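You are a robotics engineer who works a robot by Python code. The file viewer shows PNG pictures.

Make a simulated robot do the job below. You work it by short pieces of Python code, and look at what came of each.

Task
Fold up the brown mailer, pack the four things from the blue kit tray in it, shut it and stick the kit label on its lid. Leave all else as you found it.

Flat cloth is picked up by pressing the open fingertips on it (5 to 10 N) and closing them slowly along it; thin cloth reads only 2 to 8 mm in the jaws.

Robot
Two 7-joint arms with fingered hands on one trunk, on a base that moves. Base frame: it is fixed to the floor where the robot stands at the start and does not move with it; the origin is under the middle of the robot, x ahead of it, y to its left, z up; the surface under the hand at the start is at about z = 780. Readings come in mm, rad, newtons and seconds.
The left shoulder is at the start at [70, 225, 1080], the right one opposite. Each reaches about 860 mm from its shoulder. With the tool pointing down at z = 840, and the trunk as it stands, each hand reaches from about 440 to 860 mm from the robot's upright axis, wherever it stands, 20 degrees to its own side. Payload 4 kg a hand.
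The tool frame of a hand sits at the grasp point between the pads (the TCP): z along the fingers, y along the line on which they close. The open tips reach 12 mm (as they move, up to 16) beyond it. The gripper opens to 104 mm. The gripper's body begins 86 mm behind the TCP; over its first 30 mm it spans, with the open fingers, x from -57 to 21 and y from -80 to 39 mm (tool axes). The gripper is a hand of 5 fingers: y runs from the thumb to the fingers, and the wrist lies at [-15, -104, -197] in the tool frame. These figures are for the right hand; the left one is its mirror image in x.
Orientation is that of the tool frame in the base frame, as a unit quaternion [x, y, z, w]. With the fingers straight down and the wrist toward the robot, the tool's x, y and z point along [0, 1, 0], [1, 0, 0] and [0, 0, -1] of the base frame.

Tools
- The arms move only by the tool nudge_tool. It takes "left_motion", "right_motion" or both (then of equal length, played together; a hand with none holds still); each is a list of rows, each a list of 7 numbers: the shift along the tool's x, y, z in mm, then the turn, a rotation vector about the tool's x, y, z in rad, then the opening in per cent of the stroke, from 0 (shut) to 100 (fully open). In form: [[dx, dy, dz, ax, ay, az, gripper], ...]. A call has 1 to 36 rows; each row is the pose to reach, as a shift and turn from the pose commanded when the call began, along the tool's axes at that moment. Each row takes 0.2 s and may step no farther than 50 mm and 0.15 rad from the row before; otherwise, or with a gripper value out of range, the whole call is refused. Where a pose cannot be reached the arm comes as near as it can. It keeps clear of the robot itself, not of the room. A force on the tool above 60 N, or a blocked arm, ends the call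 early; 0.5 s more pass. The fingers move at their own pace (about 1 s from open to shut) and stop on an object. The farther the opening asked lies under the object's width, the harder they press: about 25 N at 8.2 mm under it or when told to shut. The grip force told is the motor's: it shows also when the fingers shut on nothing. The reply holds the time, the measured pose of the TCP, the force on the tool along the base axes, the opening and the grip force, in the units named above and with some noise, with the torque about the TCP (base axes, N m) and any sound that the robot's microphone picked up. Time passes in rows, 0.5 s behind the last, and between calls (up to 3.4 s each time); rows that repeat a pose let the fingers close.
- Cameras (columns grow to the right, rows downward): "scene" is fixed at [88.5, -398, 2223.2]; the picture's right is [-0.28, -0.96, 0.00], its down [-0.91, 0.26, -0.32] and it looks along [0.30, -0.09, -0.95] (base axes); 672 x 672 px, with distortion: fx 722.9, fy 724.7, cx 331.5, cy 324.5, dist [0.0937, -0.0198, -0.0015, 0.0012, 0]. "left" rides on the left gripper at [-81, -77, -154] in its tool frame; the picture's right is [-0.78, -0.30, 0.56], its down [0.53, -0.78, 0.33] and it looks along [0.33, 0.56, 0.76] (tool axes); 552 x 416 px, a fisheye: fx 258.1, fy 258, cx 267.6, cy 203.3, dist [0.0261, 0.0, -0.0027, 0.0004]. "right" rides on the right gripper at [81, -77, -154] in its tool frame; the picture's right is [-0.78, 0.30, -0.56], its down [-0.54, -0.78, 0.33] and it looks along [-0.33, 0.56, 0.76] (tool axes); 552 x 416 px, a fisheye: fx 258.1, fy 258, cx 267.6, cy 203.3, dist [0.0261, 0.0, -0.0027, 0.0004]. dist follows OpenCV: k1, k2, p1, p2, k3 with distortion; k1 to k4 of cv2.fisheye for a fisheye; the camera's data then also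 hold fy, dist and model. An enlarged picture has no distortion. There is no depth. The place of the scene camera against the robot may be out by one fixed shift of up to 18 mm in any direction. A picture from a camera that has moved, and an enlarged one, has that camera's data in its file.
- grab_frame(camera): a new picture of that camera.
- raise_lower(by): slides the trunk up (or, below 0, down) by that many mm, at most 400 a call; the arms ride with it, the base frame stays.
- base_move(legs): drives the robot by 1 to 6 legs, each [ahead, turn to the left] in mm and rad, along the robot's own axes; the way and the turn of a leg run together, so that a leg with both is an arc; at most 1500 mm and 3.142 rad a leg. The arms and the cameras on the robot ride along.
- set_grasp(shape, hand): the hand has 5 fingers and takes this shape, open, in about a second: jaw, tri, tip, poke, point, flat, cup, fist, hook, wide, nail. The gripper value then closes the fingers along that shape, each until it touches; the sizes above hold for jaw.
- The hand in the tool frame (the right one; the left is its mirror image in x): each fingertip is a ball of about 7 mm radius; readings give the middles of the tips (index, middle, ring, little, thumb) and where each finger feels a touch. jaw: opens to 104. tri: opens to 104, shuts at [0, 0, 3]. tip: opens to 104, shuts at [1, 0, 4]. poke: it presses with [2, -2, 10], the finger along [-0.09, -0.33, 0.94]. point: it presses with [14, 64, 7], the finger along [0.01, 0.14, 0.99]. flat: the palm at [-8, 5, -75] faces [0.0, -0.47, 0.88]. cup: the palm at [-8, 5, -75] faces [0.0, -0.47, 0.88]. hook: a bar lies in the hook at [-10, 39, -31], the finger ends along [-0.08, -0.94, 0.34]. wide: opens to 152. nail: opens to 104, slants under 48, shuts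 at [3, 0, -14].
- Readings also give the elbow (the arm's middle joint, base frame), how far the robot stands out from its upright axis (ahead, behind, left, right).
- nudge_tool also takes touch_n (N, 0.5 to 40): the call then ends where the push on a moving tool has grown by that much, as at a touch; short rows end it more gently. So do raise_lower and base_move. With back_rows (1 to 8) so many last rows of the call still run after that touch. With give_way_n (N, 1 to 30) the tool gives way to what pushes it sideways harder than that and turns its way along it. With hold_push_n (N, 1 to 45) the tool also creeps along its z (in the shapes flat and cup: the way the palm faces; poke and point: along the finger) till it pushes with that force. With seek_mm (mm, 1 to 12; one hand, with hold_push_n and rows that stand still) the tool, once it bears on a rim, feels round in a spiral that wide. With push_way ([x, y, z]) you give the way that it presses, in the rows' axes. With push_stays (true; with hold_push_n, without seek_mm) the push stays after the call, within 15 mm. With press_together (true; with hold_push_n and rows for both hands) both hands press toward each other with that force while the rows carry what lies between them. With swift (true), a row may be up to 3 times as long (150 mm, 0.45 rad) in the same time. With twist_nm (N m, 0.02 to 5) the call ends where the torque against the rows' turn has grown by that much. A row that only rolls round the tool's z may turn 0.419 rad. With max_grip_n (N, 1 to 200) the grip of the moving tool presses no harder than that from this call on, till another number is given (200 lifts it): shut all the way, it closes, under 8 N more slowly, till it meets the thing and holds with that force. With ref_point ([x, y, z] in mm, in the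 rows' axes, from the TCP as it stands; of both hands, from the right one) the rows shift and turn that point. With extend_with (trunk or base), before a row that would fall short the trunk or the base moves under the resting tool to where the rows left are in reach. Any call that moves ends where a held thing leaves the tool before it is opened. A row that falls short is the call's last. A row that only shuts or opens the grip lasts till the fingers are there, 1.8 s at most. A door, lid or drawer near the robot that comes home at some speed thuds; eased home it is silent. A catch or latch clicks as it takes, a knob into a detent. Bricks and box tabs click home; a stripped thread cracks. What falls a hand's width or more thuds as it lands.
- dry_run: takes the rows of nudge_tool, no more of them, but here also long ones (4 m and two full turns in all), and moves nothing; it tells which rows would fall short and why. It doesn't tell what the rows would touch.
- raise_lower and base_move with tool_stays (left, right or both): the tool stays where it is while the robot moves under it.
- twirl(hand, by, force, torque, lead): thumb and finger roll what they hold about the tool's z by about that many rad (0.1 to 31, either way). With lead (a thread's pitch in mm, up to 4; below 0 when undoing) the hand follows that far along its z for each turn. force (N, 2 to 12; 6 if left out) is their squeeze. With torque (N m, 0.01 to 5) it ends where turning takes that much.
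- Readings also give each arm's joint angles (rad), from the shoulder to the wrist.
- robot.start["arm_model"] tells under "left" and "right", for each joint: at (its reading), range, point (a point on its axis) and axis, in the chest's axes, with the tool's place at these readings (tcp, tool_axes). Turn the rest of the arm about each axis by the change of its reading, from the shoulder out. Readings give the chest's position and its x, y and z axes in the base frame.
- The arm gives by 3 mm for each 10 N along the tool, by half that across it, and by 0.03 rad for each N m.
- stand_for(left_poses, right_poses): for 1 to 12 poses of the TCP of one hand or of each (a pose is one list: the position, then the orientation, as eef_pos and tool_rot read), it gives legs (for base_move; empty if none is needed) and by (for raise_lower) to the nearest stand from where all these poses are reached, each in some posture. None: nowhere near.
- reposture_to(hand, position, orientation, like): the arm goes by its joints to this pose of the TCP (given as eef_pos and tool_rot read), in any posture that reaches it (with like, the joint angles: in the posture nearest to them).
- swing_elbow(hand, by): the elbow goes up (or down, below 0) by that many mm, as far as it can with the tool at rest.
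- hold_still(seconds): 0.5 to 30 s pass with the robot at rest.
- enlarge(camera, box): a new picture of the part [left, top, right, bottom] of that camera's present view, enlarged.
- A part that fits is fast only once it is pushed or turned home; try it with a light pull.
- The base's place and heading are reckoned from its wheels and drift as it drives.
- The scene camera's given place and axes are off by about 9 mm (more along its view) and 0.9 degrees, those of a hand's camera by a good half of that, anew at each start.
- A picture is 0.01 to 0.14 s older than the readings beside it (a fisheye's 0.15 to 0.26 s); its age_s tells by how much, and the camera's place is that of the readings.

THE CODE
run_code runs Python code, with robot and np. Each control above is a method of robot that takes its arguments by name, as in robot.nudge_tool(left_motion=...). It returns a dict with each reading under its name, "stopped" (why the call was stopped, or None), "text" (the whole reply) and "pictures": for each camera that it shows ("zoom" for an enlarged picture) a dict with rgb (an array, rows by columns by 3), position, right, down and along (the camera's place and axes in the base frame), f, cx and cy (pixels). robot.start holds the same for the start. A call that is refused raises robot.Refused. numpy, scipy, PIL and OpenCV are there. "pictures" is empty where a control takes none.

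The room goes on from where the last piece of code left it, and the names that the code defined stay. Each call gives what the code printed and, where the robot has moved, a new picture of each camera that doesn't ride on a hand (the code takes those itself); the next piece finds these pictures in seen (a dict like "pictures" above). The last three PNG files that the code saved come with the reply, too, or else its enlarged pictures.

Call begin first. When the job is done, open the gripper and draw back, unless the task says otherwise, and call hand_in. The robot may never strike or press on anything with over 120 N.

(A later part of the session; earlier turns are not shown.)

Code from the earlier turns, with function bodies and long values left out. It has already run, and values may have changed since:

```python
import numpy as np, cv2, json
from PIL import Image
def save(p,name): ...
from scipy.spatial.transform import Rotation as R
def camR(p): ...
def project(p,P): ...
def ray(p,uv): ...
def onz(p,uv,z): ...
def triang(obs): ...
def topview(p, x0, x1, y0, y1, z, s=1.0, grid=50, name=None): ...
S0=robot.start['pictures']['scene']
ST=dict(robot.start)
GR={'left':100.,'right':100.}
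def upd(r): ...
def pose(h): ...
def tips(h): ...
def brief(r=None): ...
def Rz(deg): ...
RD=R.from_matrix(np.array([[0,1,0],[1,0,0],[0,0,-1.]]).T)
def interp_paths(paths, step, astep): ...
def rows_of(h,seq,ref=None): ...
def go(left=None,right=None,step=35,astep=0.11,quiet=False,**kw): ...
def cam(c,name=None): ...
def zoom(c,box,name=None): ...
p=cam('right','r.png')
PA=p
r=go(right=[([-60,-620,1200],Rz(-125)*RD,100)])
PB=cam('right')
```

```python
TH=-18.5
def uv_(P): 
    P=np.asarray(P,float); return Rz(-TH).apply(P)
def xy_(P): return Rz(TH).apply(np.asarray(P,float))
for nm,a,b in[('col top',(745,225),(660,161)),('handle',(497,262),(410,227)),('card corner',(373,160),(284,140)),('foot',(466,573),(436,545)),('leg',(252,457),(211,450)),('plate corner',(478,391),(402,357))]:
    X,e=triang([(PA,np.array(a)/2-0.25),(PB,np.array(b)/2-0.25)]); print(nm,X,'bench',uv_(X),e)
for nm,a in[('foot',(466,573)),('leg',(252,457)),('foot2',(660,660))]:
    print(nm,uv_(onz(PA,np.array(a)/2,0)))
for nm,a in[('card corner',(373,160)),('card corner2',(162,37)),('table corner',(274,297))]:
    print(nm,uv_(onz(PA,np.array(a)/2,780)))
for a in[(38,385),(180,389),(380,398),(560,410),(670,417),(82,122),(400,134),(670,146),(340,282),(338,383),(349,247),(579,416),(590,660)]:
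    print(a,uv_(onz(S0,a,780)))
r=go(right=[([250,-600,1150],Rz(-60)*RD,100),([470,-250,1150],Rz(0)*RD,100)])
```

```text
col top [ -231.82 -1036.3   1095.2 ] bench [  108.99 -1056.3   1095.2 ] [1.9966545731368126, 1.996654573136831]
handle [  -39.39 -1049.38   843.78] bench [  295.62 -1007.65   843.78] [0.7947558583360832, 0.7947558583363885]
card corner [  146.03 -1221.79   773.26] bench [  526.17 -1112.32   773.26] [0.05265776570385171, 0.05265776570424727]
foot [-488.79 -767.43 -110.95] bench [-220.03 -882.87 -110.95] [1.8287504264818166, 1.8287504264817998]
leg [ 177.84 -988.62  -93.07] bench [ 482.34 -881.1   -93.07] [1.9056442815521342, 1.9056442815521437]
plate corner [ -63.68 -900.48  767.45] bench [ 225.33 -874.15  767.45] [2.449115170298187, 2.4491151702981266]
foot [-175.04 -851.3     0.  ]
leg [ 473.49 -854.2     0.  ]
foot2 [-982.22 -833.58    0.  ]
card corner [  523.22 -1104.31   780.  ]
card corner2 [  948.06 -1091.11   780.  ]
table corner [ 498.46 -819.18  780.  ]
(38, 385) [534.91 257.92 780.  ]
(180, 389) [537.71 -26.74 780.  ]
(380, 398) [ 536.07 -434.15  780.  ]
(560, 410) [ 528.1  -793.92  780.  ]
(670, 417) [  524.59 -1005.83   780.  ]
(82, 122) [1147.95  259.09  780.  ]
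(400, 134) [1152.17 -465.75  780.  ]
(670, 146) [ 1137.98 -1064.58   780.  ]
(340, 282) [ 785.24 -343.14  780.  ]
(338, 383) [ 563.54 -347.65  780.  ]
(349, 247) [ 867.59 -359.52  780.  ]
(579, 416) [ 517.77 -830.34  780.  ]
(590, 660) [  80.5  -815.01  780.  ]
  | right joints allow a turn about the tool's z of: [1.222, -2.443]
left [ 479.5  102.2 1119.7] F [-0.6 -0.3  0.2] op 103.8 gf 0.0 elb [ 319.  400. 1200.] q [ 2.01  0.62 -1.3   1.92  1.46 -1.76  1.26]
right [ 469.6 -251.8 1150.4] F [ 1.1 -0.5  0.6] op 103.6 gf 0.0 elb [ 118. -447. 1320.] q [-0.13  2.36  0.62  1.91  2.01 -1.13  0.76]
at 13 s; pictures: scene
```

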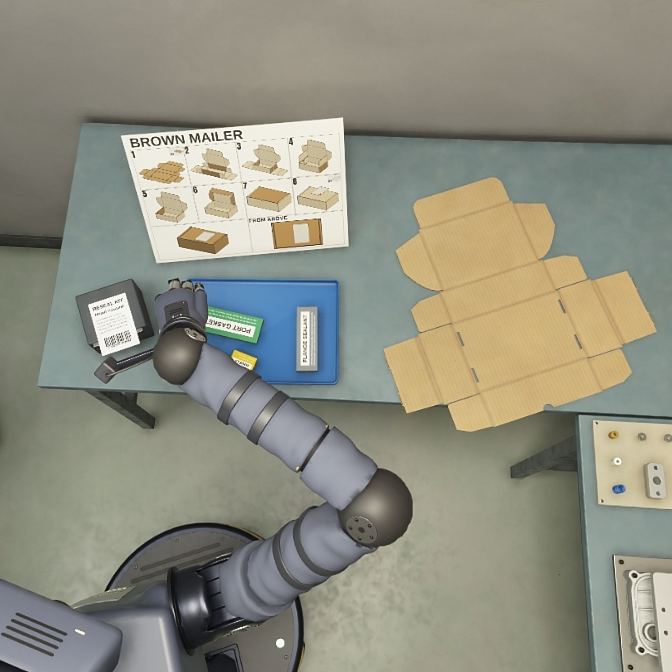

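```python
from scipy.optimize import least_squares
AM=robot.start['arm_model']
def _rot(a,t):
    K=np.array([[0,-a[2],a[1]],[a[2],0,-a[0]],[-a[1],a[0],0]]); return np.eye(3)+np.sin(t)*K+(1-np.cos(t))*K@K
AMX={h:dict(ax=[np.array(a)/np.linalg.norm(a) for a in AM[h]['axis']],pt=[np.array(a,float) for a in AM[h]['point']],at=np.array(AM[h]['at']),rg=np.array(AM[h]['range']),tcp=np.array(AM[h]['tcp']),T=np.array(AM[h]['tool_axes']).T) for h in AM}
def fk(h,q):
    m=AMX[h]; Rm=np.eye(3); t=np.zeros(3); pts=[]; axs=[]
    for i in range(7):
        pts.append(Rm@m['pt'][i]+t); axs.append(Rm@m['ax'][i])
        Ri=_rot(m['ax'][i],q[i]-m['at'][i]); ti=m['pt'][i]-Ri@m['pt'][i]
        t=Rm@ti+t; Rm=Rm@Ri
    return Rm@m['tcp']+t, Rm@m['T'], np.array(pts), np.array(axs)
def ik(h,p,Q,q0,iters=80):
    # chest frame; damped LS with limits
    m=AMX[h]; q=np.clip(np.array(q0,float),m['rg'][:,0]+.02,m['rg'][:,1]-.02); Qm=Q.as_matrix()
    for it in range(iters):
        tp,T,pts,axs=fk(h,q)
        e=np.r_[(p-tp)/300,R.from_matrix(Qm@T.T).as_rotvec()]
        if np.linalg.norm(e)<2e-3: break
        J=np.vstack([np.cross(axs,tp-pts).T/300,axs.T])
        free=np.ones(7,bool)
        for k in range(3):
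            Jf=J*free; dq=Jf.T@np.linalg.solve(Jf@Jf.T+0.003*np.eye(6),e)
            bad=((q+dq<m['rg'][:,0]+.02)&(q<m['rg'][:,0]+.03))|((q+dq>m['rg'][:,1]-.02)&(q>m['rg'][:,1]-.03))
            if not (bad&free).any(): break
            free&=~bad
        dq*=min(1,0.4/max(1e-9,np.abs(dq).max()))
        q=np.clip(q+dq,m['rg'][:,0]+.02,m['rg'][:,1]-.02)
    return q,np.linalg.norm(e),pts
for h in('left','right'):
    tp,T,pts,axs=fk(h,ST[h+'_joint angles']); print(tp+ST['chest position'],ST[h+'_eef_pos'],pts[3]+ST['chest position'],ST[h+'_elbow'])
    print([np.round(T.T@(x-tp)) for x in pts[4:]], np.linalg.norm(pts[3]-pts[1]), np.linalg.norm(pts[5]-pts[3]))
rng=np.random.default_rng(0)
def feas(h,p,Q,n=6):
    best=None
    for k in range(n):
        q0=AMX[h]['at'] if k==0 else rng.uniform(AMX[h]['rg'][:,0],AMX[h]['rg'][:,1])
        q,e,pts=ik(h,np.array(p,float),Q,q0,50)
        if e<0.01: return q,pts
    return None
for dz in(-280,-400):
    print('dz',dz)
    for x in(350,450,550,650,750,850):
        print(x,[''.join('#' if feas(h,[x,y,dz],RD,4) is not None else '.' for y in(200,100,0,-100,-200,-300,-400)) for h in('left','right')])
```

```text
[ 479.33  103.5  1118.81] [479.5, 102.2, 1119.7] [ 320.41  402.43 1203.29] [319.3, 399.7, 1199.9]
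[array([ 212., -130., -127.]), array([  15., -104., -197.]), array([  15.,  -71., -153.])] 330.57313696033196 310.7157554944744
[ 469.65 -250.26 1150.91] [469.6, -251.8, 1150.4] [ 116.58 -448.49 1317.24] [117.9, -447.3, 1319.8]
[array([-146., -269., -186.]), array([ -15., -104., -197.]), array([ -15.,  -71., -153.])] 330.5766386209958 310.71490711141405
dz -280
350 ['..###..', '###...#']
450 ['#####..', '..#####']
550 ['#####..', '#######']
650 ['####...', '.###.##']
750 ['###....', '..#####']
850 ['.......', '.......']
dz -400
350 ['#####..', '#######']
450 ['#####..', '#######']
550 ['#####..', '#######']
650 ['####...', '..#####']
750 ['##.....', '...####']
850 ['.......', '.......']
at 13 s; pictures: none, as the robot has not moved
```

```python
r=upd(robot.raise_lower(by=150)); brief(r)
tgt=xy_([90,-515,0])[:2]; cur=np.array(ST['robot x, y, heading'])
d=tgt-cur[:2]; a=np.arctan2(d[1],d[0]); print(tgt,d,a)
hd=np.radians(TH-10)
r=upd(robot.base_move(legs=[[0,float(a-cur[2])],[float(np.linalg.norm(d)),0],[0,float(hd-a)]])); brief(r)
print(ST['robot x, y, heading'],ST['chest position'])
cam('left','l.png');cam('right','r.png')
```

```text
left [ 480.4  101.6 1269. ] F [-0.1  0.2 -0.6] op 103.8 gf 0.0 elb [ 319.  400. 1356.] q [ 2.01  0.62 -1.31  1.92  1.46 -1.76  1.26]
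right [ 471.  -251.7 1299.2] F [-0.4 -0.2 -0.1] op 103.6 gf 0.1 elb [ 118. -451. 1469.] q [-0.13  2.36  0.62  1.92  2.01 -1.12  0.76]
[ -78.06 -516.94] [ -80.96 -516.94] -1.7261523118738025
left [ 425.5 -625.7 1269.8] F [ 0.2 -1.1 -0.1] op 103.8 gf 0.0 elb [ 406. -289. 1353.] q [ 2.01  0.62 -1.31  1.92  1.46 -1.76  1.26]
right [ 266.5 -943.6 1299.4] F [-0.2 -0.8  0.8] op 103.6 gf 0.1 elb [-137. -972. 1467.] q [-0.13  2.36  0.62  1.92  2.01 -1.13  0.76]
[-53.0, -511.8, -0.437] [-53.7, -514.6, 1229.9]
at 26 s; pictures: scene, l.png, r.png
```

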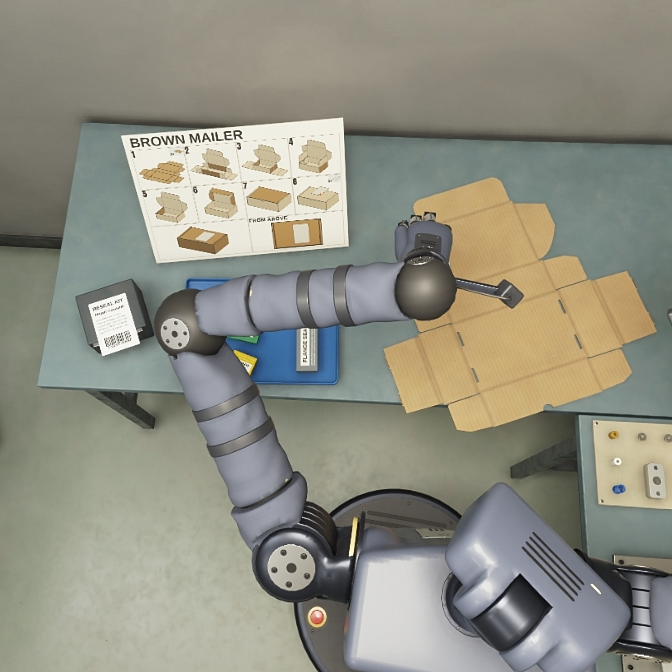

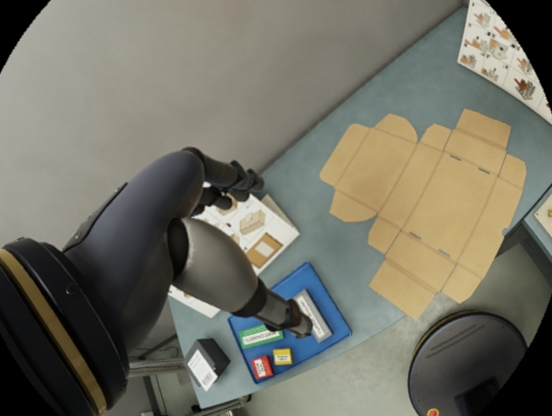

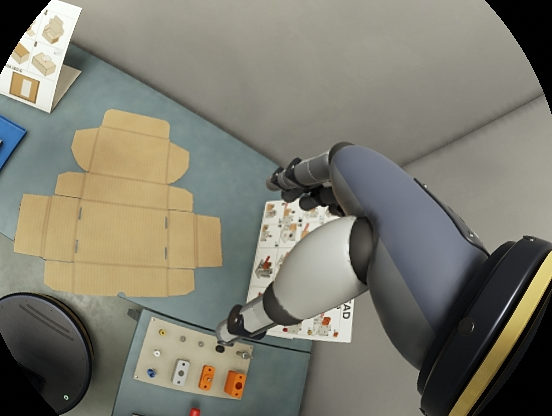

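```python
RB=Rz(TH)
def W(u,v,z): return RB.apply([u,v,z])
def ori(yaw=0,pitch=0,roll=0):
    # bench frame. pitch>0: fingers tip forward (toward the tool's +y); roll>0: fingers tip toward tool's +x (left at yaw 0)
    return RB*Rz(yaw)*RD*R.from_euler('x',-pitch,degrees=True)*R.from_euler('y',roll,degrees=True)
def brief(r=None):
    if r is not None and r.get('stopped'): print('STOPPED:',r['stopped'])
    if r is not None:
        for ln in r['text'].split('\n'):
            k=ln.split(':')[0]
            if not any(s in k for s in ['eef_pos','tool_rot','contact_force','torque','opening','gripper_force','shape','fingertips','joint angles','elbow','trunk travel','robot x','stands out','chest','time_s','joints allow']): print('  |',ln)
    for h in('left','right'):
        print(h[0].upper(),uv_(ST[h+'_eef_pos']).round(1),'F',uv_(ST[h+'_contact_force']).round(1),'op',ST[h+'_opening'],'gf',ST[h+'_gripper_force'],'elb',uv_(ST[h+'_elbow']).round(),'q',np.array(ST[h+'_joint angles']))
print(ori(0,30).apply([0,0,1]),uv_(ori(0,30).apply([0,0,1])),uv_(ori(0,0,30).apply([0,0,1])))
r=go(left=[(W(600,-400,1100),ori(-20),100)],right=[(W(600,-720,1100),ori(10),100)])
for sh in['flat','cup','point','poke','hook','nail','tip','tri','wide','fist','jaw']:
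    r=upd(robot.set_grasp(shape=sh,hand='right')); print(sh,r['right_opening'],r['right_fingertips'])
    if sh in('flat','point','poke'):
        p=cam('left'); c=project(p,pose('right')[0]+[0,0,50]); zoom('left',[c[0]-80,c[1]-80,c[0]+80,c[1]+80],sh+'.png')
```

```text
[ 0.47 -0.16 -0.87] [ 0.5   0.   -0.87] [-0.    0.5  -0.87]
L [ 600.9 -401.1 1100.7] F [-0.3 -0.7 -0.7] op 103.8 gf 0.0 elb [ 435.  -49. 1248.] q [ 1.65  0.98 -1.41  2.24  1.19 -1.39  1.06]
R [ 600.9 -719.2 1103.2] F [-0.5 -0.2  0.4] op 103.6 gf 0.1 elb [ 307. -970. 1408.] q [-0.73  2.4   0.79  2.1   1.42 -0.78  1.08]
flat 0.0 [[11.1, 91.9, -19.2], [-10.5, 101.7, -15.1], [-31.6, 91.2, -16.8], [-53.2, 70.4, -30.0], [46.1, 53.1, -45.0]]
Traceback (most recent call last):
  File "code11", line 20, in <module>
    p=cam('left'); c=project(p,pose('right')[0]+[0,0,50]); zoom('left',[c[0]-80,c[1]-80,c[0]+80,c[1]+80],sh+'.png')
                                                           ~~~~^^^^^^^^^^^^^^^^^^^^^^^^^^^^^^^^^^^^^^^^^^^^^^^^^^^^
  File "code5", line 62, in zoom
    p=robot.enlarge(camera=c,box=[int(b) for b in box])['pictures']['zoom']
      ~~~~~~~~~~~~~^^^^^^^^^^^^^^^^^^^^^^^^^^^^^^^^^^^^
Refused: -131 is not a number from 0 to 416
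at 29 s; pictures: scene
```

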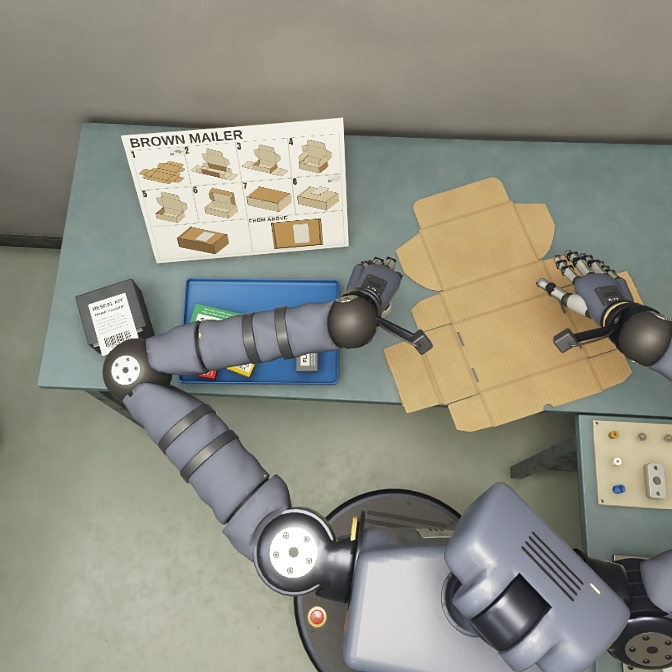

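```python
def zoomat(c,P,half,name=None,p=None):
    if p is None: p=cam(c)
    H,Wd=p['rgb'].shape[:2]; u=project(p,P)
    x=np.clip(u[0],half,Wd-half); y=np.clip(u[1],half,H-half)
    return zoom(c,[x-half,y-half,x+half,y+half],name)
def sheet(ims,name,cols=3,size=440):
    ims=[cv2.resize(np.asarray(i['rgb'] if isinstance(i,dict) else i).astype(np.uint8),(size,size),interpolation=cv2.INTER_AREA) for i in ims]
    while len(ims)%cols: ims.append(np.zeros_like(ims[0]))
    Image.fromarray(np.vstack([np.hstack(ims[i:i+cols]) for i in range(0,len(ims),cols)])).save(name)
r=go(left=[(W(640,-470,960),ori(-75,20),100)],right=[(W(680,-730,940),ori(0),100)])
ims=[]
for sh in['flat','cup','point','poke','hook','nail','tip','fist','jaw']:
    r=upd(robot.set_grasp(shape=sh,hand='right')); print(sh,r['right_opening'],r['right_fingertips'])
    ims.append(zoomat('left',pose('right')[0]+[0,0,60],75))
sheet(ims,'shapes.png')
cam('left','l.png')
```

```text
OFF TARGET {'left': array([-0.69,  1.09,  0.2 ]), 'right': array([-8.13,  4.84, 10.1 ])}
  | right hand out of reach, approached as far as the arm can: row 10 (row 10: joint 1, 2 at its end (1 is at the shoulder); short by 13.0 mm and 0.017 rad)
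L [ 639.  -469.2  960.2] F [ 0.5 -0.3 -0.3] op 103.8 gf 0.0 elb [ 430.  -54. 1162.] q [ 1.23  0.96 -1.51  1.84  1.84 -0.5  -0.63]
R [ 670.8 -728.   950.1] F [-0.6  0.5 -0.2] op 0.0 gf 0.1 elb [ 400. -936. 1329.] q [-1.16  2.56  0.75  1.85  0.95 -0.69  1.52]
flat 0.0 [[10.6, 93.7, -21.1], [-11.2, 106.1, -18.8], [-33.7, 97.0, -24.1], [-54.0, 72.8, -33.0], [41.2, 57.2, -47.0]]
cup 58.5 [[18.7, 99.3, -28.0], [-9.8, 106.7, -19.7], [-37.6, 100.3, -28.1], [-63.8, 74.8, -38.2], [50.6, 43.5, -35.8]]
point 0.1 [[14.7, 64.5, -0.5], [-10.2, -7.6, -55.2], [-24.7, -10.4, -56.9], [-38.3, -10.2, -61.1], [18.9, 34.2, -27.8]]
poke 0.1 [[1.2, 6.9, 4.9], [-9.7, -3.9, -41.7], [-24.8, -7.1, -48.9], [-38.3, -8.0, -55.3], [10.9, 1.3, -38.9]]
hook 40.2 [[8.4, 34.7, -15.8], [-10.7, 40.4, -7.5], [-27.8, 31.6, -15.6], [-47.4, 24.1, -28.8], [48.9, 49.5, -42.4]]
nail 91.5 [[1.0, 55.6, 2.8], [-8.5, -2.0, -42.7], [-24.9, -5.9, -51.1], [-37.5, -8.9, -57.8], [7.0, -56.2, 3.6]]
tip 96.7 [[0.0, 59.6, 1.7], [-9.5, -3.7, -47.1], [-24.9, -7.7, -54.8], [-35.8, -7.4, -62.1], [-0.1, -59.2, 2.2]]
fist 0.0 [[5.8, -5.6, -56.4], [-9.2, -6.1, -55.5], [-25.2, -9.7, -58.3], [-39.4, -10.2, -60.5], [21.9, 19.4, -19.1]]
jaw 98.1 [[5.1, 51.8, 5.6], [-10.7, 56.2, 4.8], [-28.6, 53.0, 2.9], [-43.9, 48.4, -13.8], [2.0, -58.0, 2.5]]
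at 43 s; pictures: scene, shapes.png, l.png
```

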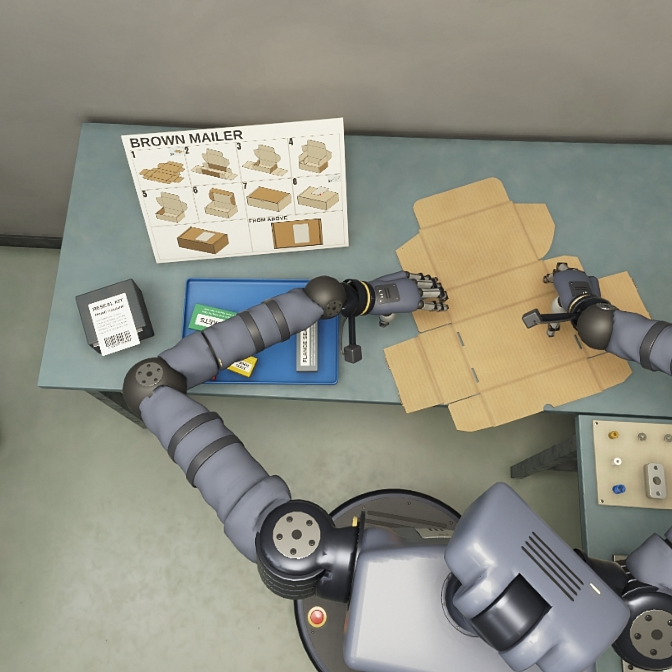

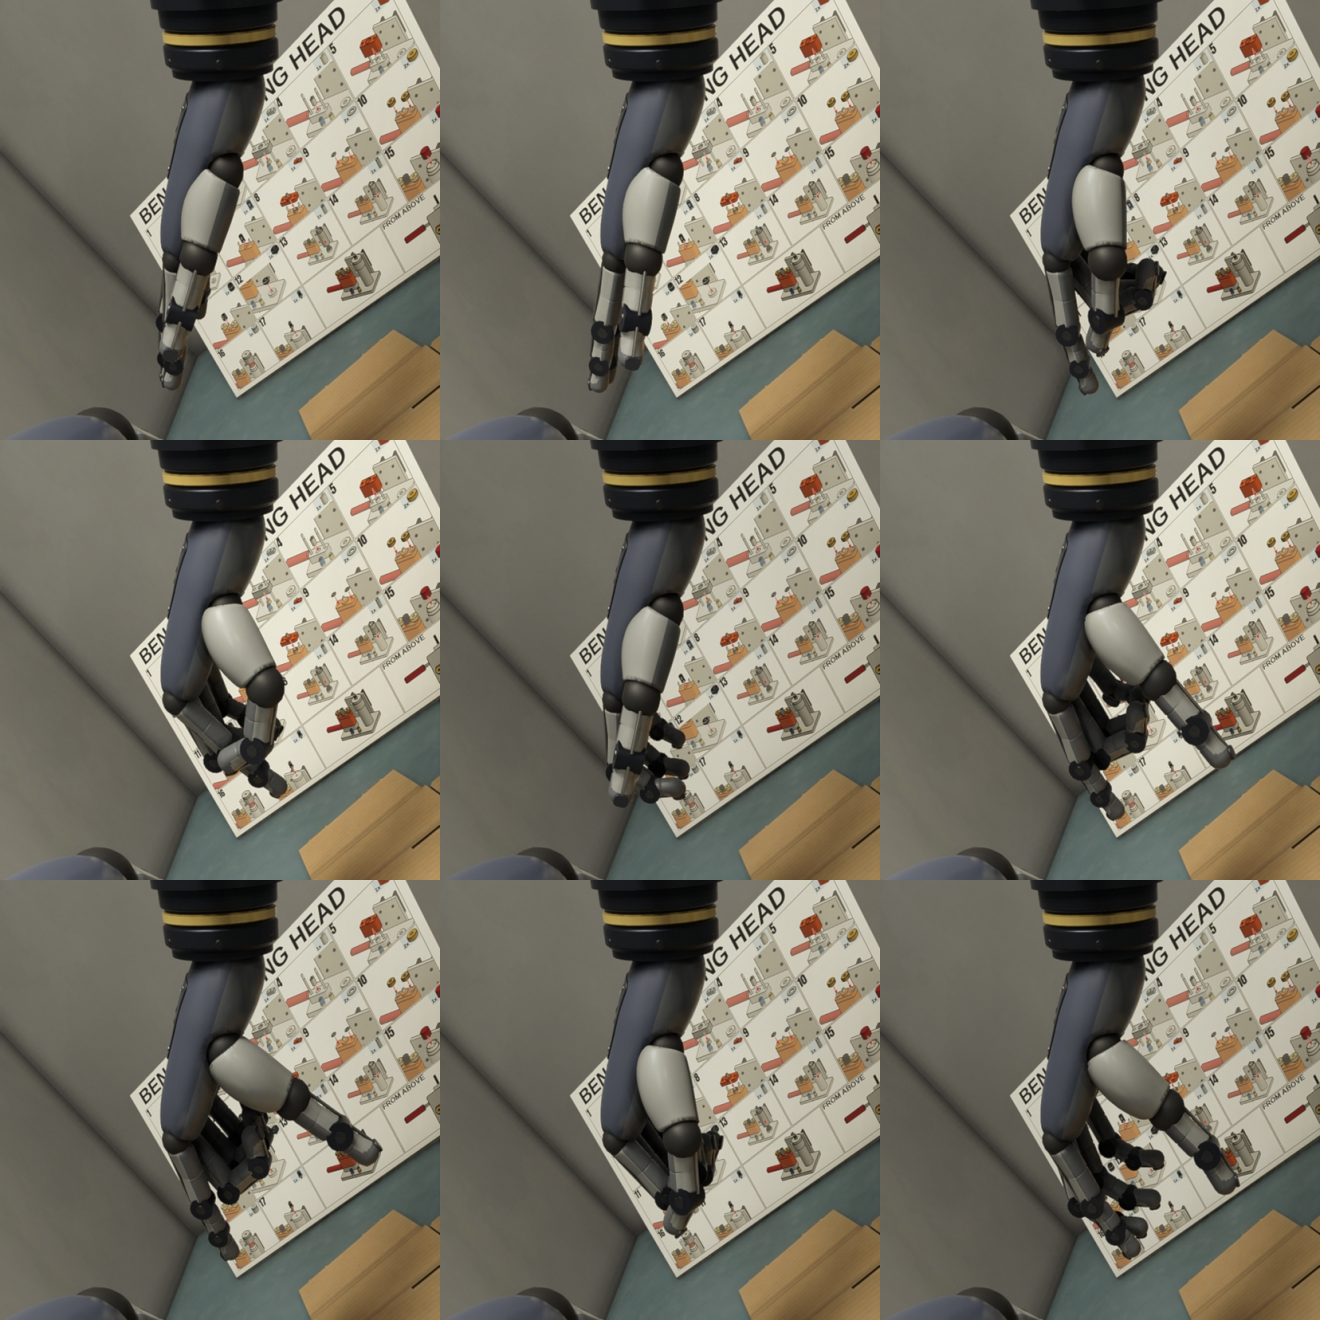

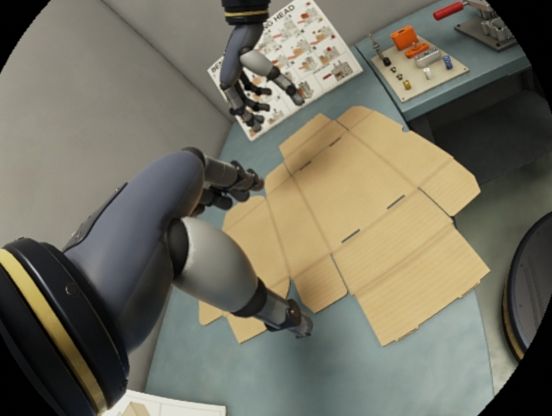

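```python
def chest():
    return np.array(ST['chest position']), R.from_matrix(np.array(ST['chest axes']).T)
def ikw(h,p,Q,q0=None):
    c,C=chest()
    if q0 is None: q0=ST[h+'_joint angles']
    q,e,pts=ik(h,C.inv().apply(np.asarray(p)-c),C.inv()*Q,q0)
    return q,e,uv_(C.apply(pts)+c)
q=[1.3,0.9,-1.2,2,1,-1,0.5]
print(fk('left',q)[0],fk('right',q)[0])
for q0 in([1.4,1.2,-1.4,2.0,1.3,-1.2,1.0],[1.2,0.8,-1.2,2.0,1.0,-1.2,1.0],[1.0,1.2,-1.0,2.0,1.0,-1.2,1.0]):
    q,e,pts=ikw('right',W(660,-760,1000),ori(10),q0); print(q,e,pts[3])
q,e,pts=ikw('right',W(660,-760,1000),ori(10),[1.4,1.2,-1.4,2.0,1.3,-1.2,1.0])
q0=np.array(ST['right_joint angles']); c,C=chest()
for t in np.linspace(0,1,7):
    tp,T,pts,_=fk('right',q0+(q-q0)*t); print(uv_(C.apply(tp)+c).round(),uv_(C.apply(pts[3])+c).round())
```

```text
[ 573.15  129.89 -153.38] [ 573.19 -129.64 -153.35]
[ 1.4   0.92 -1.45  1.89  1.03 -1.09  0.77] 2.7830753926612024e-05 [  337.51 -1010.01  1195.39]
[ 1.24  0.9  -1.25  1.89  0.99 -1.18  0.71] 0.0007624576737494519 [  335.58 -1005.57  1164.44]
[ 1.11  0.87 -1.07  1.89  0.95 -1.26  0.65] 3.328445917155374e-05 [ 334.41 -998.17 1137.03]
[ 671. -729.  951.] [ 400. -936. 1329.]
[ 660. -962. 1046.] [ 290. -997. 1382.]
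[  577. -1096.  1067.] [  183. -1039.  1359.]
[  531. -1110.  1011.] [  131. -1061.  1281.]
[  561. -1023.   955.] [  155. -1065.  1198.]
[ 622. -885.  955.] [  239. -1048.  1160.]
[ 660. -760. 1000.] [  338. -1010.  1195.]
at 43 s; pictures: none, as the robot has not moved
```

```python
GR['right']=100
r=go(left=[(W(600,-330,1050),ori(-20),100)],right=[(W(640,-720,1050),ori(0),100)])
r=upd(robot.raise_lower(by=150)); brief(r); print(ST['chest position'])
q,e,pts=ikw('right',W(640,-700,1200),ori(10),[1.4,1.0,-1.4,2.0,1.1,-1.2,0.8]); print(q,e)
r=upd(robot.reposture_to(hand='right',position=list(W(640,-700,1200)),orientation=list(ori(10).as_quat()),like=list(q))); brief(r)
```

```text
L [ 597.7 -328.4 1051. ] F [ 0.  -0.1 -0.6] op 103.8 gf 0.0 elb [ 371.   -3. 1235.] q [ 1.59  1.24 -1.52  2.31  1.11 -1.2   0.93]
R [ 641.7 -720.5 1046.9] F [0.3 0.2 0.2] op 97.8 gf 0.1 elb [ 358. -947. 1387.] q [-0.92  2.49  0.79  2.    1.21 -0.81  1.38]
L [ 597.  -330.5 1201.4] F [0.7 0.5 0.7] op 103.8 gf 0.0 elb [ 371.   -0. 1383.] q [ 1.58  1.24 -1.51  2.31  1.11 -1.2   0.93]
R [ 640.7 -720.8 1197.9] F [-0.3  0.2  0.1] op 97.8 gf 0.1 elb [ 357. -950. 1535.] q [-0.92  2.49  0.79  2.    1.21 -0.81  1.38]
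[-52.6, -513.9, 1379.4]
[ 1.46  0.82 -1.38  1.99  1.05 -1.29  0.91] 0.0003158917158022674
L [ 597.2 -330.2 1201.4] F [-0.9 -0.3  0.4] op 103.8 gf 0.0 elb [ 371.   -0. 1383.] q [ 1.57  1.24 -1.5   2.31  1.11 -1.2   0.92]
R [ 640.5 -699.7 1200.5] F [ 0.3 -0.8 -0.3] op 97.8 gf 0.0 elb [ 366. -987. 1347.] q [ 1.41  0.81 -1.32  1.98  1.03 -1.32  0.89]
at 53 s; pictures: scene
```

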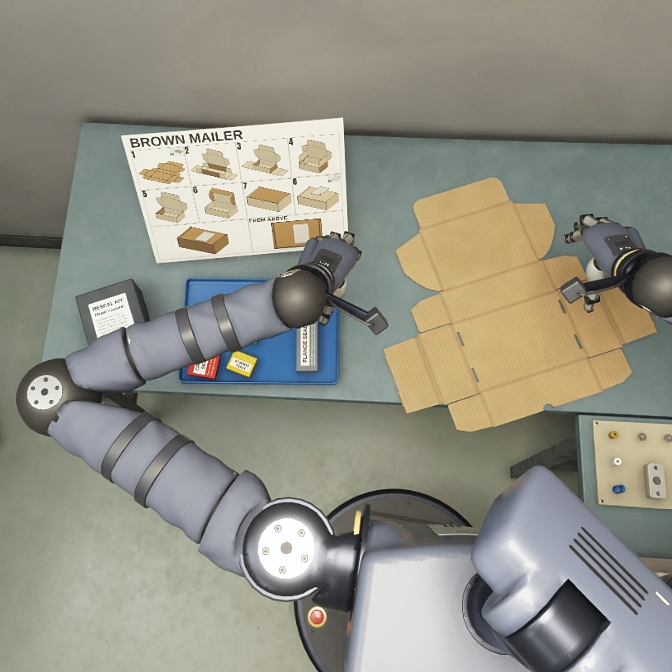

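```python
r=upd(robot.raise_lower(by=-200)); brief(r); print(ST['chest position'])
CAL=[]
def grabcal(h):
    upd(robot.hold_still(seconds=0.5))
    p=cam(h); p=dict(p); p['hand']=h; p['tool']=pose(h); CAL.append(p); return p
for P,o in[((640,-830,1000),ori(0)),((700,-800,930),ori(25,10)),((620,-760,920),ori(-15,15)),((720,-780,1050),ori(50,0)),((640,-850,900),ori(30,25,0)),((720,-720,950),ori(0,-15,0))]:
    r=go(right=[(W(*P),o,100)],quiet=True); grabcal('right'); print(uv_(ST['right_elbow']).round(),ST['right_joint angles'])
r=go(right=[(W(640,-880,1050),ori(10),100)])
sheet(CAL,'cal.png',3,440)
```

```text
L [ 597.7 -330.4 1003.6] F [-0.3  0.4  1.4] op 103.8 gf 0.0 elb [ 372.   -0. 1182.] q [ 1.59  1.24 -1.52  2.31  1.12 -1.2   0.92]
R [ 639.5 -699.8 1001.4] F [ 0.9 -0.3 -0.6] op 97.8 gf 0.2 elb [ 367. -989. 1152.] q [ 1.43  0.81 -1.34  1.98  1.04 -1.31  0.9 ]
[-53.3, -513.8, 1179.6]
[  295. -1036.  1152.] [1.375, 1.073, -1.285, 1.943, 1.082, -1.236, 0.777]
[  312. -1022.  1119.] [1.243, 0.995, -1.34, 1.698, 1.23, -0.73, 0.209]
[  315. -1007.  1078.] [1.03, 0.92, -1.299, 2.196, 0.325, -1.436, 1.407]
[ 384. -974. 1162.] [1.459, 0.744, -1.171, 1.325, 1.681, -1.279, -0.443]
[  209. -1056.  1108.] [0.841, 1.274, -1.15, 1.819, 1.663, -0.286, -0.396]
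[ 424. -921. 1116.] [1.326, 0.531, -1.22, 1.417, 1.072, -1.457, 0.702]
L [ 597.7 -330.3 1001.6] F [-0.2 -0.7  0. ] op 103.8 gf 0.0 elb [ 368.   -1. 1182.] q [ 1.59  1.24 -1.52  2.31  1.11 -1.2   0.93]
R [ 639.6 -881.  1052.8] F [ 0.4  0.  -0.4] op 97.8 gf 0.1 elb [  278. -1040.  1146.] q [ 1.29  1.12 -1.    1.8   1.31 -1.29  0.34]
at 75 s; pictures: scene, cal.png
```

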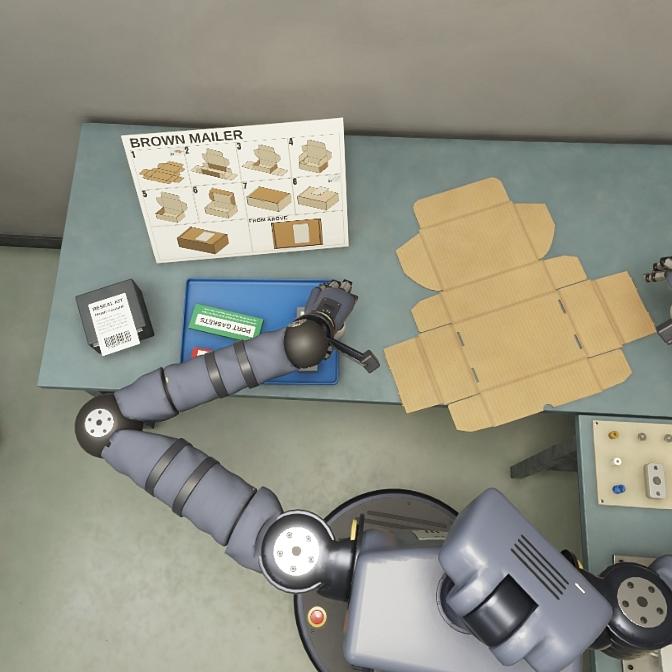

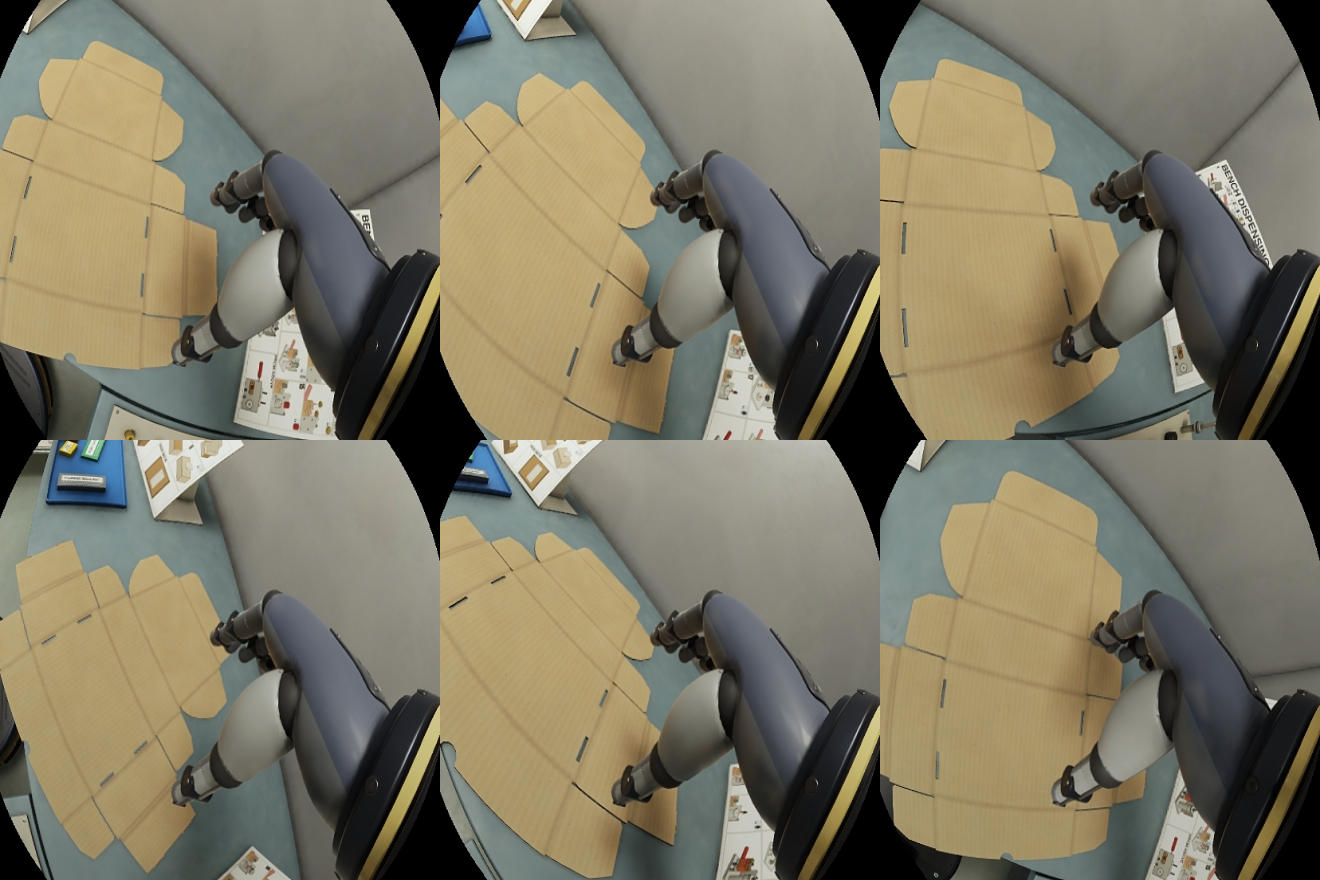

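```python
COL=np.array([109,-1056.])
def segd(a,b):
    t=np.linspace(0,1,12)[:,None]; P=a+(b-a)*t
    return np.min(np.sqrt(np.sum((P[:,:2]-COL)**2,1)+np.maximum(P[:,2]-1100,0)**2))
def predict(h,seq):
    q=np.array(ST[h+'_joint angles']); dm=1e9; em=0; qs=[]
    for p,Q,g in seq:
        q,e,pts=ikw(h,p,Q,q); em=max(em,e); qs.append(q)
        if h=='right': dm=min(dm,segd(pts[1],pts[3]),segd(pts[3],pts[5]))
    return em,dm,q,pts
def go(left=None,right=None,step=35,astep=0.11,quiet=False,force=False,**kw):
    paths={h:w for h,w in(('left',left),('right',right)) if w is not None}
    d=interp_paths(paths,step,astep); n=len(next(iter(d.values())))
    ref={h:pose(h) for h in d}
    for h in d:
        em,dm,q,pts=predict(h,d[h])
        if em>0.02 or dm<150:
            print('PLAN WARN',h,'ik err',round(em,3),'col dist',round(dm),q)
            if not force: raise RuntimeError('plan')
    for s in range(0,n,36):
        a={h+'_motion':rows_of(h,d[h][s:s+36],ref[h]) for h in d}
        r=upd(robot.nudge_tool(**a,**kw))
        for h in d: GR[h]=d[h][s:s+36][-1][2]; ref[h]=d[h][s:s+36][-1][:2]
        if r['stopped']: break
        if any(np.linalg.norm(pose(h)[0]-ref[h][0])>12 for h in d) and 'hold_push_n' not in kw: print('OFF TARGET',{h:uv_(pose(h)[0]-ref[h][0]) for h in d}); quiet=False; break
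    if not quiet: brief(r)
    elif r['stopped']: print('STOPPED:',r['stopped'])
    return r
for P,o in[((640,-520,1000),ori(-50)),((680,-600,950),ori(-70,10)),((700,-560,920),ori(-30,0)),((620,-640,1030),ori(-40,15)),((700,-560,900),ori(-90,20)),((700,-650,960),ori(-20,0,-10))]:
    r=go(left=[(W(*P),o,100)],quiet=True); grabcal('left'); print(uv_(ST['left_elbow']).round(),ST['left_joint angles'])
sheet(CAL[6:],'cal.png',3,440)
r=go(left=[(W(720,-430,900),ori(-20),100)])
upd(robot.set_grasp(shape='poke',hand='left')); GR['left']=0
r=go(left=[(W(720,-420,820),ori(-20),0)])
r=go(left=[(W(720,-420,770),ori(-20),0)],step=3,touch_n=3); print(r['text']); print(uv_(tips('left')))
```

```text
[ 499. -132. 1179.] [1.548, 0.67, -1.501, 1.918, 1.239, -1.068, 0.574]
[ 518. -186. 1130.] [1.375, 0.49, -1.484, 1.574, 1.435, -0.742, -0.047]
[ 521. -200. 1133.] [1.382, 0.452, -1.541, 1.656, 0.894, -1.105, 0.923]
[ 532. -220. 1163.] [1.501, 0.384, -1.463, 1.972, 0.75, -1.201, 1.115]
[ 497. -174. 1080.] [1.185, 0.529, -1.361, 1.295, 2.089, -0.822, -1.086]
[ 535. -275. 1210.] [1.677, 0.218, -1.799, 1.485, 1.129, -0.951, 1.302]
L [ 718.2 -429.9  898.9] F [-0.2 -0.4 -0.3] op 103.8 gf 0.0 elb [ 491. -117. 1197.] q [ 1.69  0.71 -1.98  1.78  0.97 -0.86  1.14]
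R [ 640.8 -880.8 1051.1] F [0.1 0.4 0.5] op 97.8 gf 0.0 elb [  276. -1048.  1146.] q [ 1.32  1.12 -1.02  1.8   1.32 -1.3   0.34]
L [ 721.3 -420.2  818.4] F [-0.1  0.3 -0.3] op 0.0 gf 0.1 elb [ 495. -130. 1159.] q [ 1.52  0.68 -2.02  1.68  0.78 -0.74  1.23]
R [ 640.6 -880.6 1049.5] F [ 0.4 -0.5  0.2] op 97.8 gf 0.1 elb [  275. -1043.  1147.] q [ 1.32  1.13 -1.03  1.8   1.32 -1.29  0.34]
STOPPED: stopped in row 13 (left hand): the force on the tool changed by as much as was asked; the commanded pose now lies on the row's line, as far along as the tool got
  | left_touch: [[-5.6, 5.0, 11.1], -, -, -, -]
  | stopped in row 13 (left hand): the force on the tool changed by as much as was asked; the commanded pose now lies on the row's line, as far along as the tool got
L [ 721.2 -419.5  791.3] F [-0.1  0.4  0.5] op 0.0 gf 0.0 elb [ 496. -132. 1139.] q [ 1.46  0.67 -2.01  1.64  0.72 -0.71  1.25]
R [ 640.5 -880.6 1049.5] F [0.3 0.  0.4] op 97.8 gf 0.0 elb [  275. -1043.  1147.] q [ 1.32  1.13 -1.03  1.8   1.32 -1.29  0.34]
time_s: 100.5
left_eef_pos: [550.8, -626.7, 791.3]
left_tool_rot: [0.901, 0.434, -0.001, 0.002]
left_contact_force: [0.0, 0.4, 0.5]
left_torque: [0.02, 0.0, 0.02]
left_opening: 0.0
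left_gripper_force: 0.0
left_shape: poke
left_fingertips: [[-2.5, 1.6, 3.5], [8.7, -4.0, -47.1], [24.7, -7.5, -54.9], [37.1, -9.1, -62.9], [-6.3, -3.0, -41.1]]
left_touch: [[-5.6, 5.0, 11.1], -, -, -, -]
left_joint angles: [1.456, 0.672, -2.007, 1.637, 0.721, -0.712, 1.251]
left_elbow: [428.9, -282.4, 1139.0]
right_eef_pos: [328.0, -1038.3, 1049.5]
right_tool_rot: [0.756, 0.654, 0.0, -0.001]
right_contact_force: [0.3, -0.1, 0.4]
right_torque: [0.02, 0.0, 0.01]
right_opening: 97.8
right_gripper_force: 0.0
right_shape: jaw
right_fingertips: [[6.2, 55.6, 3.9], [-10.7, 59.6, 4.8], [-27.2, 59.2, 0.3], [-42.3, 54.5, -17.0], [0.4, -60.4, 1.9]]
right_joint angles: [1.319, 1.126, -1.03, 1.799, 1.321, -1.29, 0.34]
right_elbow: [-70.5, -1076.2, 1147.0]
left joints allow a turn about the tool's z of: [0.349, -2.618]
trunk travel left (down, up): [-673.0, 267.0]
robot x, y, heading: [-53.0, -511.8, -0.438]
stands out: [647.0, 270.0, 495.0, 591.0]
chest position: [-52.1, -514.1, 1176.6]
chest axes: [[0.905, -0.4254, -0.0001], [0.4254, 0.905, 0.0001], [0.0, -0.0002, 1.0]]
stopped in row 13 (left hand): the force on the tool changed by as much as was asked; the commanded pose now lies on the row's line, as far along as the tool got
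[[ 721.84 -422.46  787.81]
 [ 720.35 -409.8   838.36]
 [ 722.54 -393.54  846.09]
 [ 725.28 -381.3   854.04]
 [ 716.16 -424.26  832.41]]
at 101 s; pictures: scene, cal.png
```

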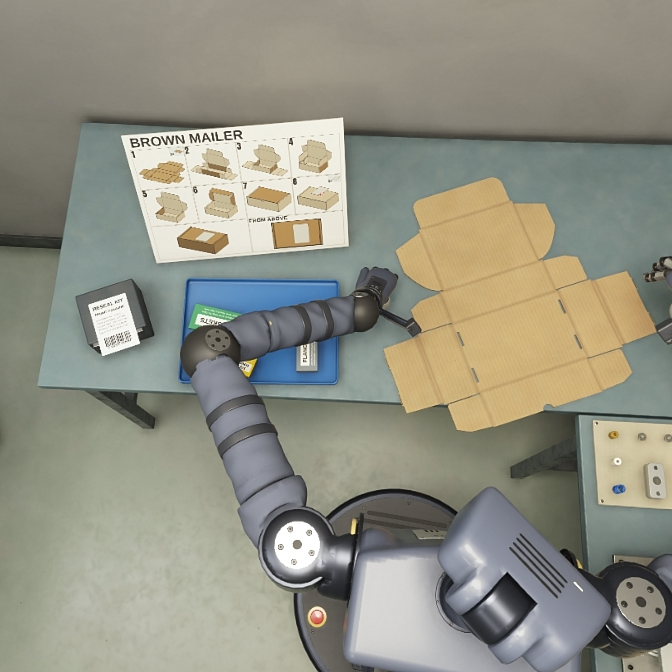

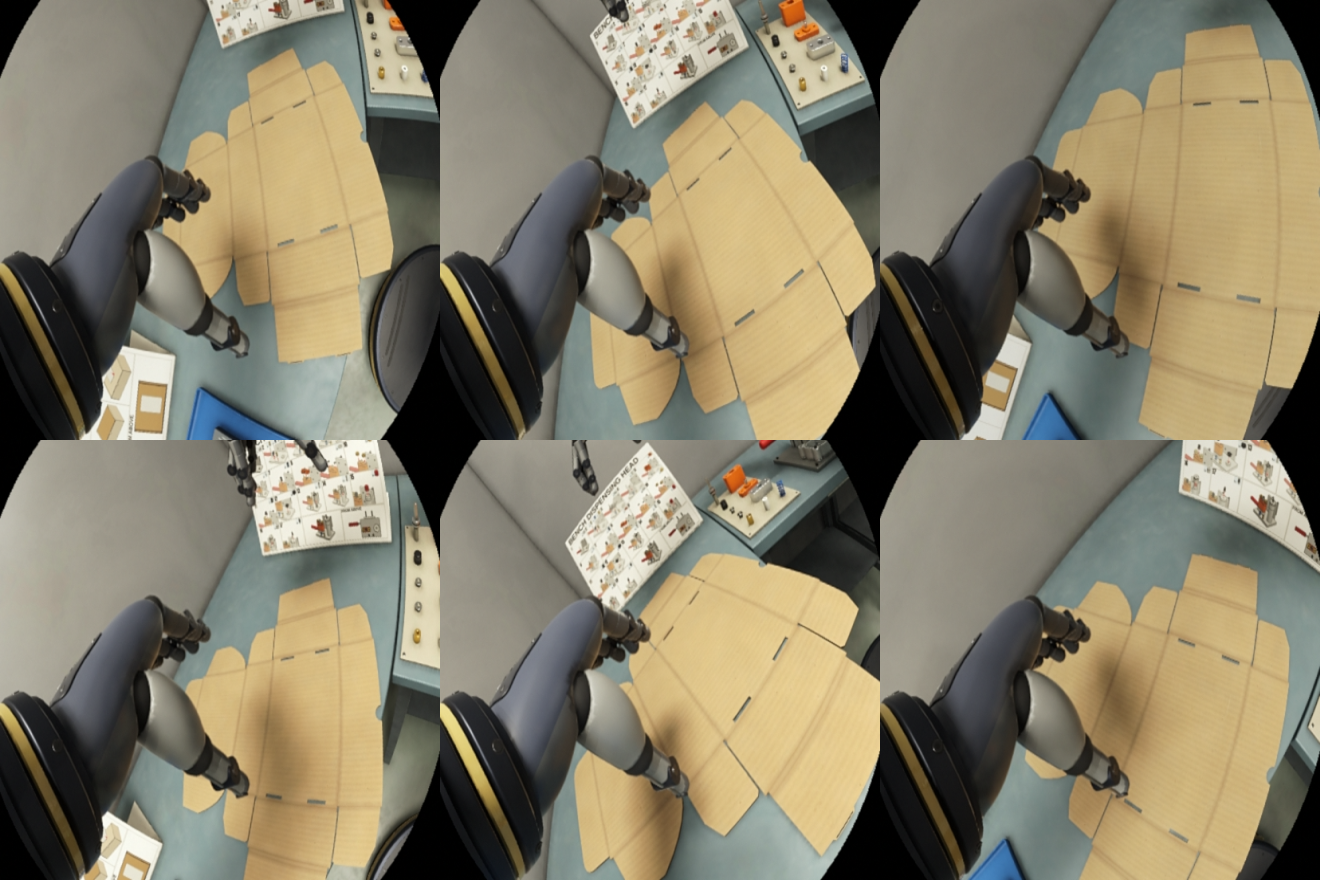

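```python
r=go(left=[(W(720,-420,860),ori(-20),0),(W(640,-300,960),ori(-20),0)],quiet=True)
Z1=zoom('scene',[370,160,672,450])
from scipy import ndimage as ndi
from skimage import measure
```

```text
Traceback (most recent call last):
  File "code17", line 5, in <module>
    from skimage import measure
ModuleNotFoundError: No module named 'skimage'
at 105 s; pictures: scene, 113_zoom.png
```

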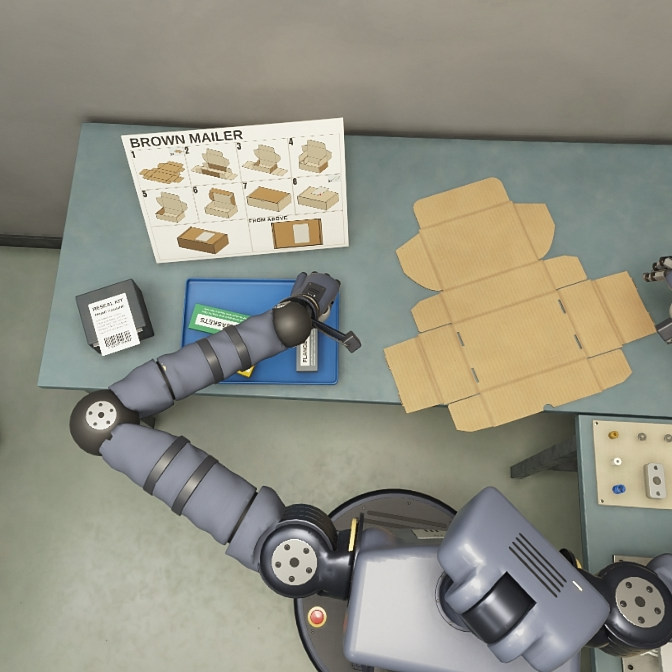

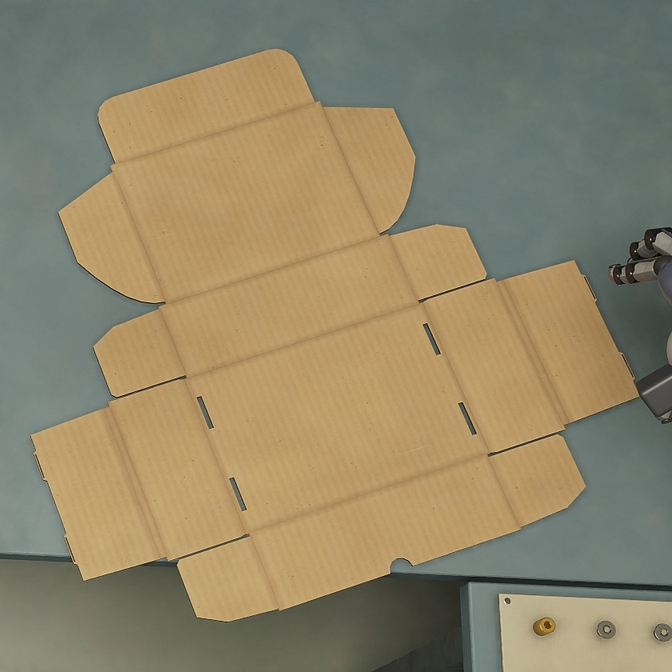

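```python
from scipy import ndimage as ndi
def brown(rgb):
    f=cv2.GaussianBlur(np.asarray(rgb).astype(np.float32),(0,0),0.7)
    return (f[...,0]-f[...,2]), f
def outline(p,up=4):
    b,f=brown(p['rgb'])
    s=b/(f.sum(-1)+30)
    thr=0.075
    B=cv2.resize(b,None,fx=up,fy=up,interpolation=cv2.INTER_CUBIC); S=cv2.resize(s,None,fx=up,fy=up,interpolation=cv2.INTER_CUBIC)
    m=(S>thr).astype(np.uint8)
    n,lab,st,_=cv2.connectedComponentsWithStats(m); k=1+np.argmax(st[1:,4]); m=(lab==k).astype(np.uint8)
    cs,_=cv2.findContours(m,cv2.RETR_LIST,cv2.CHAIN_APPROX_NONE)
    pts=np.vstack([c[:,0] for c in cs if len(c)>40]).astype(float)
    return (pts+0.5)/up-0.5,m
zp,zm=outline(Z1,2)
sd=(ndi.distance_transform_edt(1-zm)-ndi.distance_transform_edt(zm))/2
def sdf(uv): return ndi.map_coordinates(sd,[(uv[:,1]+.5)*2-.5,(uv[:,0]+.5)*2-.5],order=1,mode='nearest')
CP=[]
ims=[]
for p in CAL:
    pts,m=outline(p); b,f=brown(p['rgb'])
    # keep only points whose neighbourhood holds teal bench colour
    teal=((f[...,1]-f[...,0])>8)&(f[...,1]>70)&(f[...,1]>=f[...,2]-8)
    near=cv2.dilate(teal.astype(np.uint8),np.ones((7,7),np.uint8))
    ij=np.clip(np.round(pts).astype(int),0,[551,415]); keep=near[ij[:,1],ij[:,0]]>0
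    pts=pts[keep][::8]; CP.append(pts)
    im=np.array(p['rgb']).copy()
    for x,y in pts: cv2.circle(im,(int(round(x)),int(round(y))),1,(255,0,0),-1)
    ims.append(im)
sheet(ims,'cal.png',4,330)
def corr(p,x):
    q=dict(p); M=camR(p); M2=R.from_rotvec(x[3:6]).as_matrix()@M
    q['position']=np.asarray(p['position'],float)+M.T@x[:3]; q['right'],q['down'],q['along']=M2
    return q
Mz=camR(Z1)
def res(x):
    zc=corr(Z1,x[12:18]); out=[]
    for i,(p,pts) in enumerate(zip(CAL,CP)):
        xx=(x[:6] if p['hand']=='left' else x[6:12])+x[18+6*i:24+6*i]
        P=onz(corr(p,xx),pts,781.5); out.append(sdf(project(zc,P))*0.9)
    pri=np.r_[x[:3]/4,x[3:6]/0.01,x[6:9]/4,x[9:12]/0.01,x[12:15]/25,x[15:18]/0.03,(x[18:].reshape(-1,6)/[.6,.6,.6,.002,.002,.002]).ravel()]
    return np.r_[np.concatenate(out),pri*2]
x0=np.zeros(18+6*len(CAL)); sc=np.tile([1,1,1,.003,.003,.003],len(x0)//6)
s=least_squares(res,x0,loss='soft_l1',f_scale=3,x_scale=sc,diff_step=None,max_nfev=30)
s=least_squares(res,s.x,loss='cauchy',f_scale=1.5,x_scale=sc,max_nfev=30)
np.set_printoptions(precision=4); print(s.x.reshape(-1,6)); np.set_printoptions(precision=2)
rr=res(s.x)[:-len(x0)]; print(np.percentile(np.abs(rr),[50,80,95]), np.percentile(np.abs(res(x0)[:-len(x0)]),[50,80,95]))
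XC={'left':s.x[:6],'right':s.x[6:12],'scene':s.x[12:18]}
```

```text
[[ -1.3273   2.5296   3.3073   0.0104  -0.0017  -0.0084]
 [  2.7468   4.7617  12.2891  -0.0042  -0.0118   0.0037]
 [ -0.4296  -9.345  -32.1801   0.0197   0.0117   0.0027]
 [  1.6885   0.2016  -0.0895   0.0008   0.0023   0.0002]
 [  0.0604  -1.3439  -0.2477  -0.0012   0.0027  -0.0008]
 [ -0.733    0.161    0.3078  -0.0004   0.0003   0.0006]
 [  0.0141  -0.0686  -0.017   -0.002   -0.0018  -0.0005]
 [  0.0841  -0.1711   0.0519   0.0004  -0.0007  -0.0002]
 [ -0.0323   0.0737   0.0485   0.0009  -0.0004   0.0019]
 [ -0.1574  -0.2767  -0.0164  -0.0009  -0.0011  -0.002 ]
 [  0.0122   0.0306   1.3432   0.0008  -0.0015   0.0002]
 [  0.2476   2.009    0.0354   0.0005   0.0007   0.0002]
 [  0.1132   0.1707  -0.3605   0.002    0.001   -0.0019]
 [ -2.1509   2.4019  -0.0581  -0.0041  -0.0037   0.0017]
 [ -0.1101  -0.135    1.1264  -0.0006   0.0011   0.0002]]
[0.48 0.8  2.09] [16.79 25.   35.33]
at 105 s; pictures: cal.png
```

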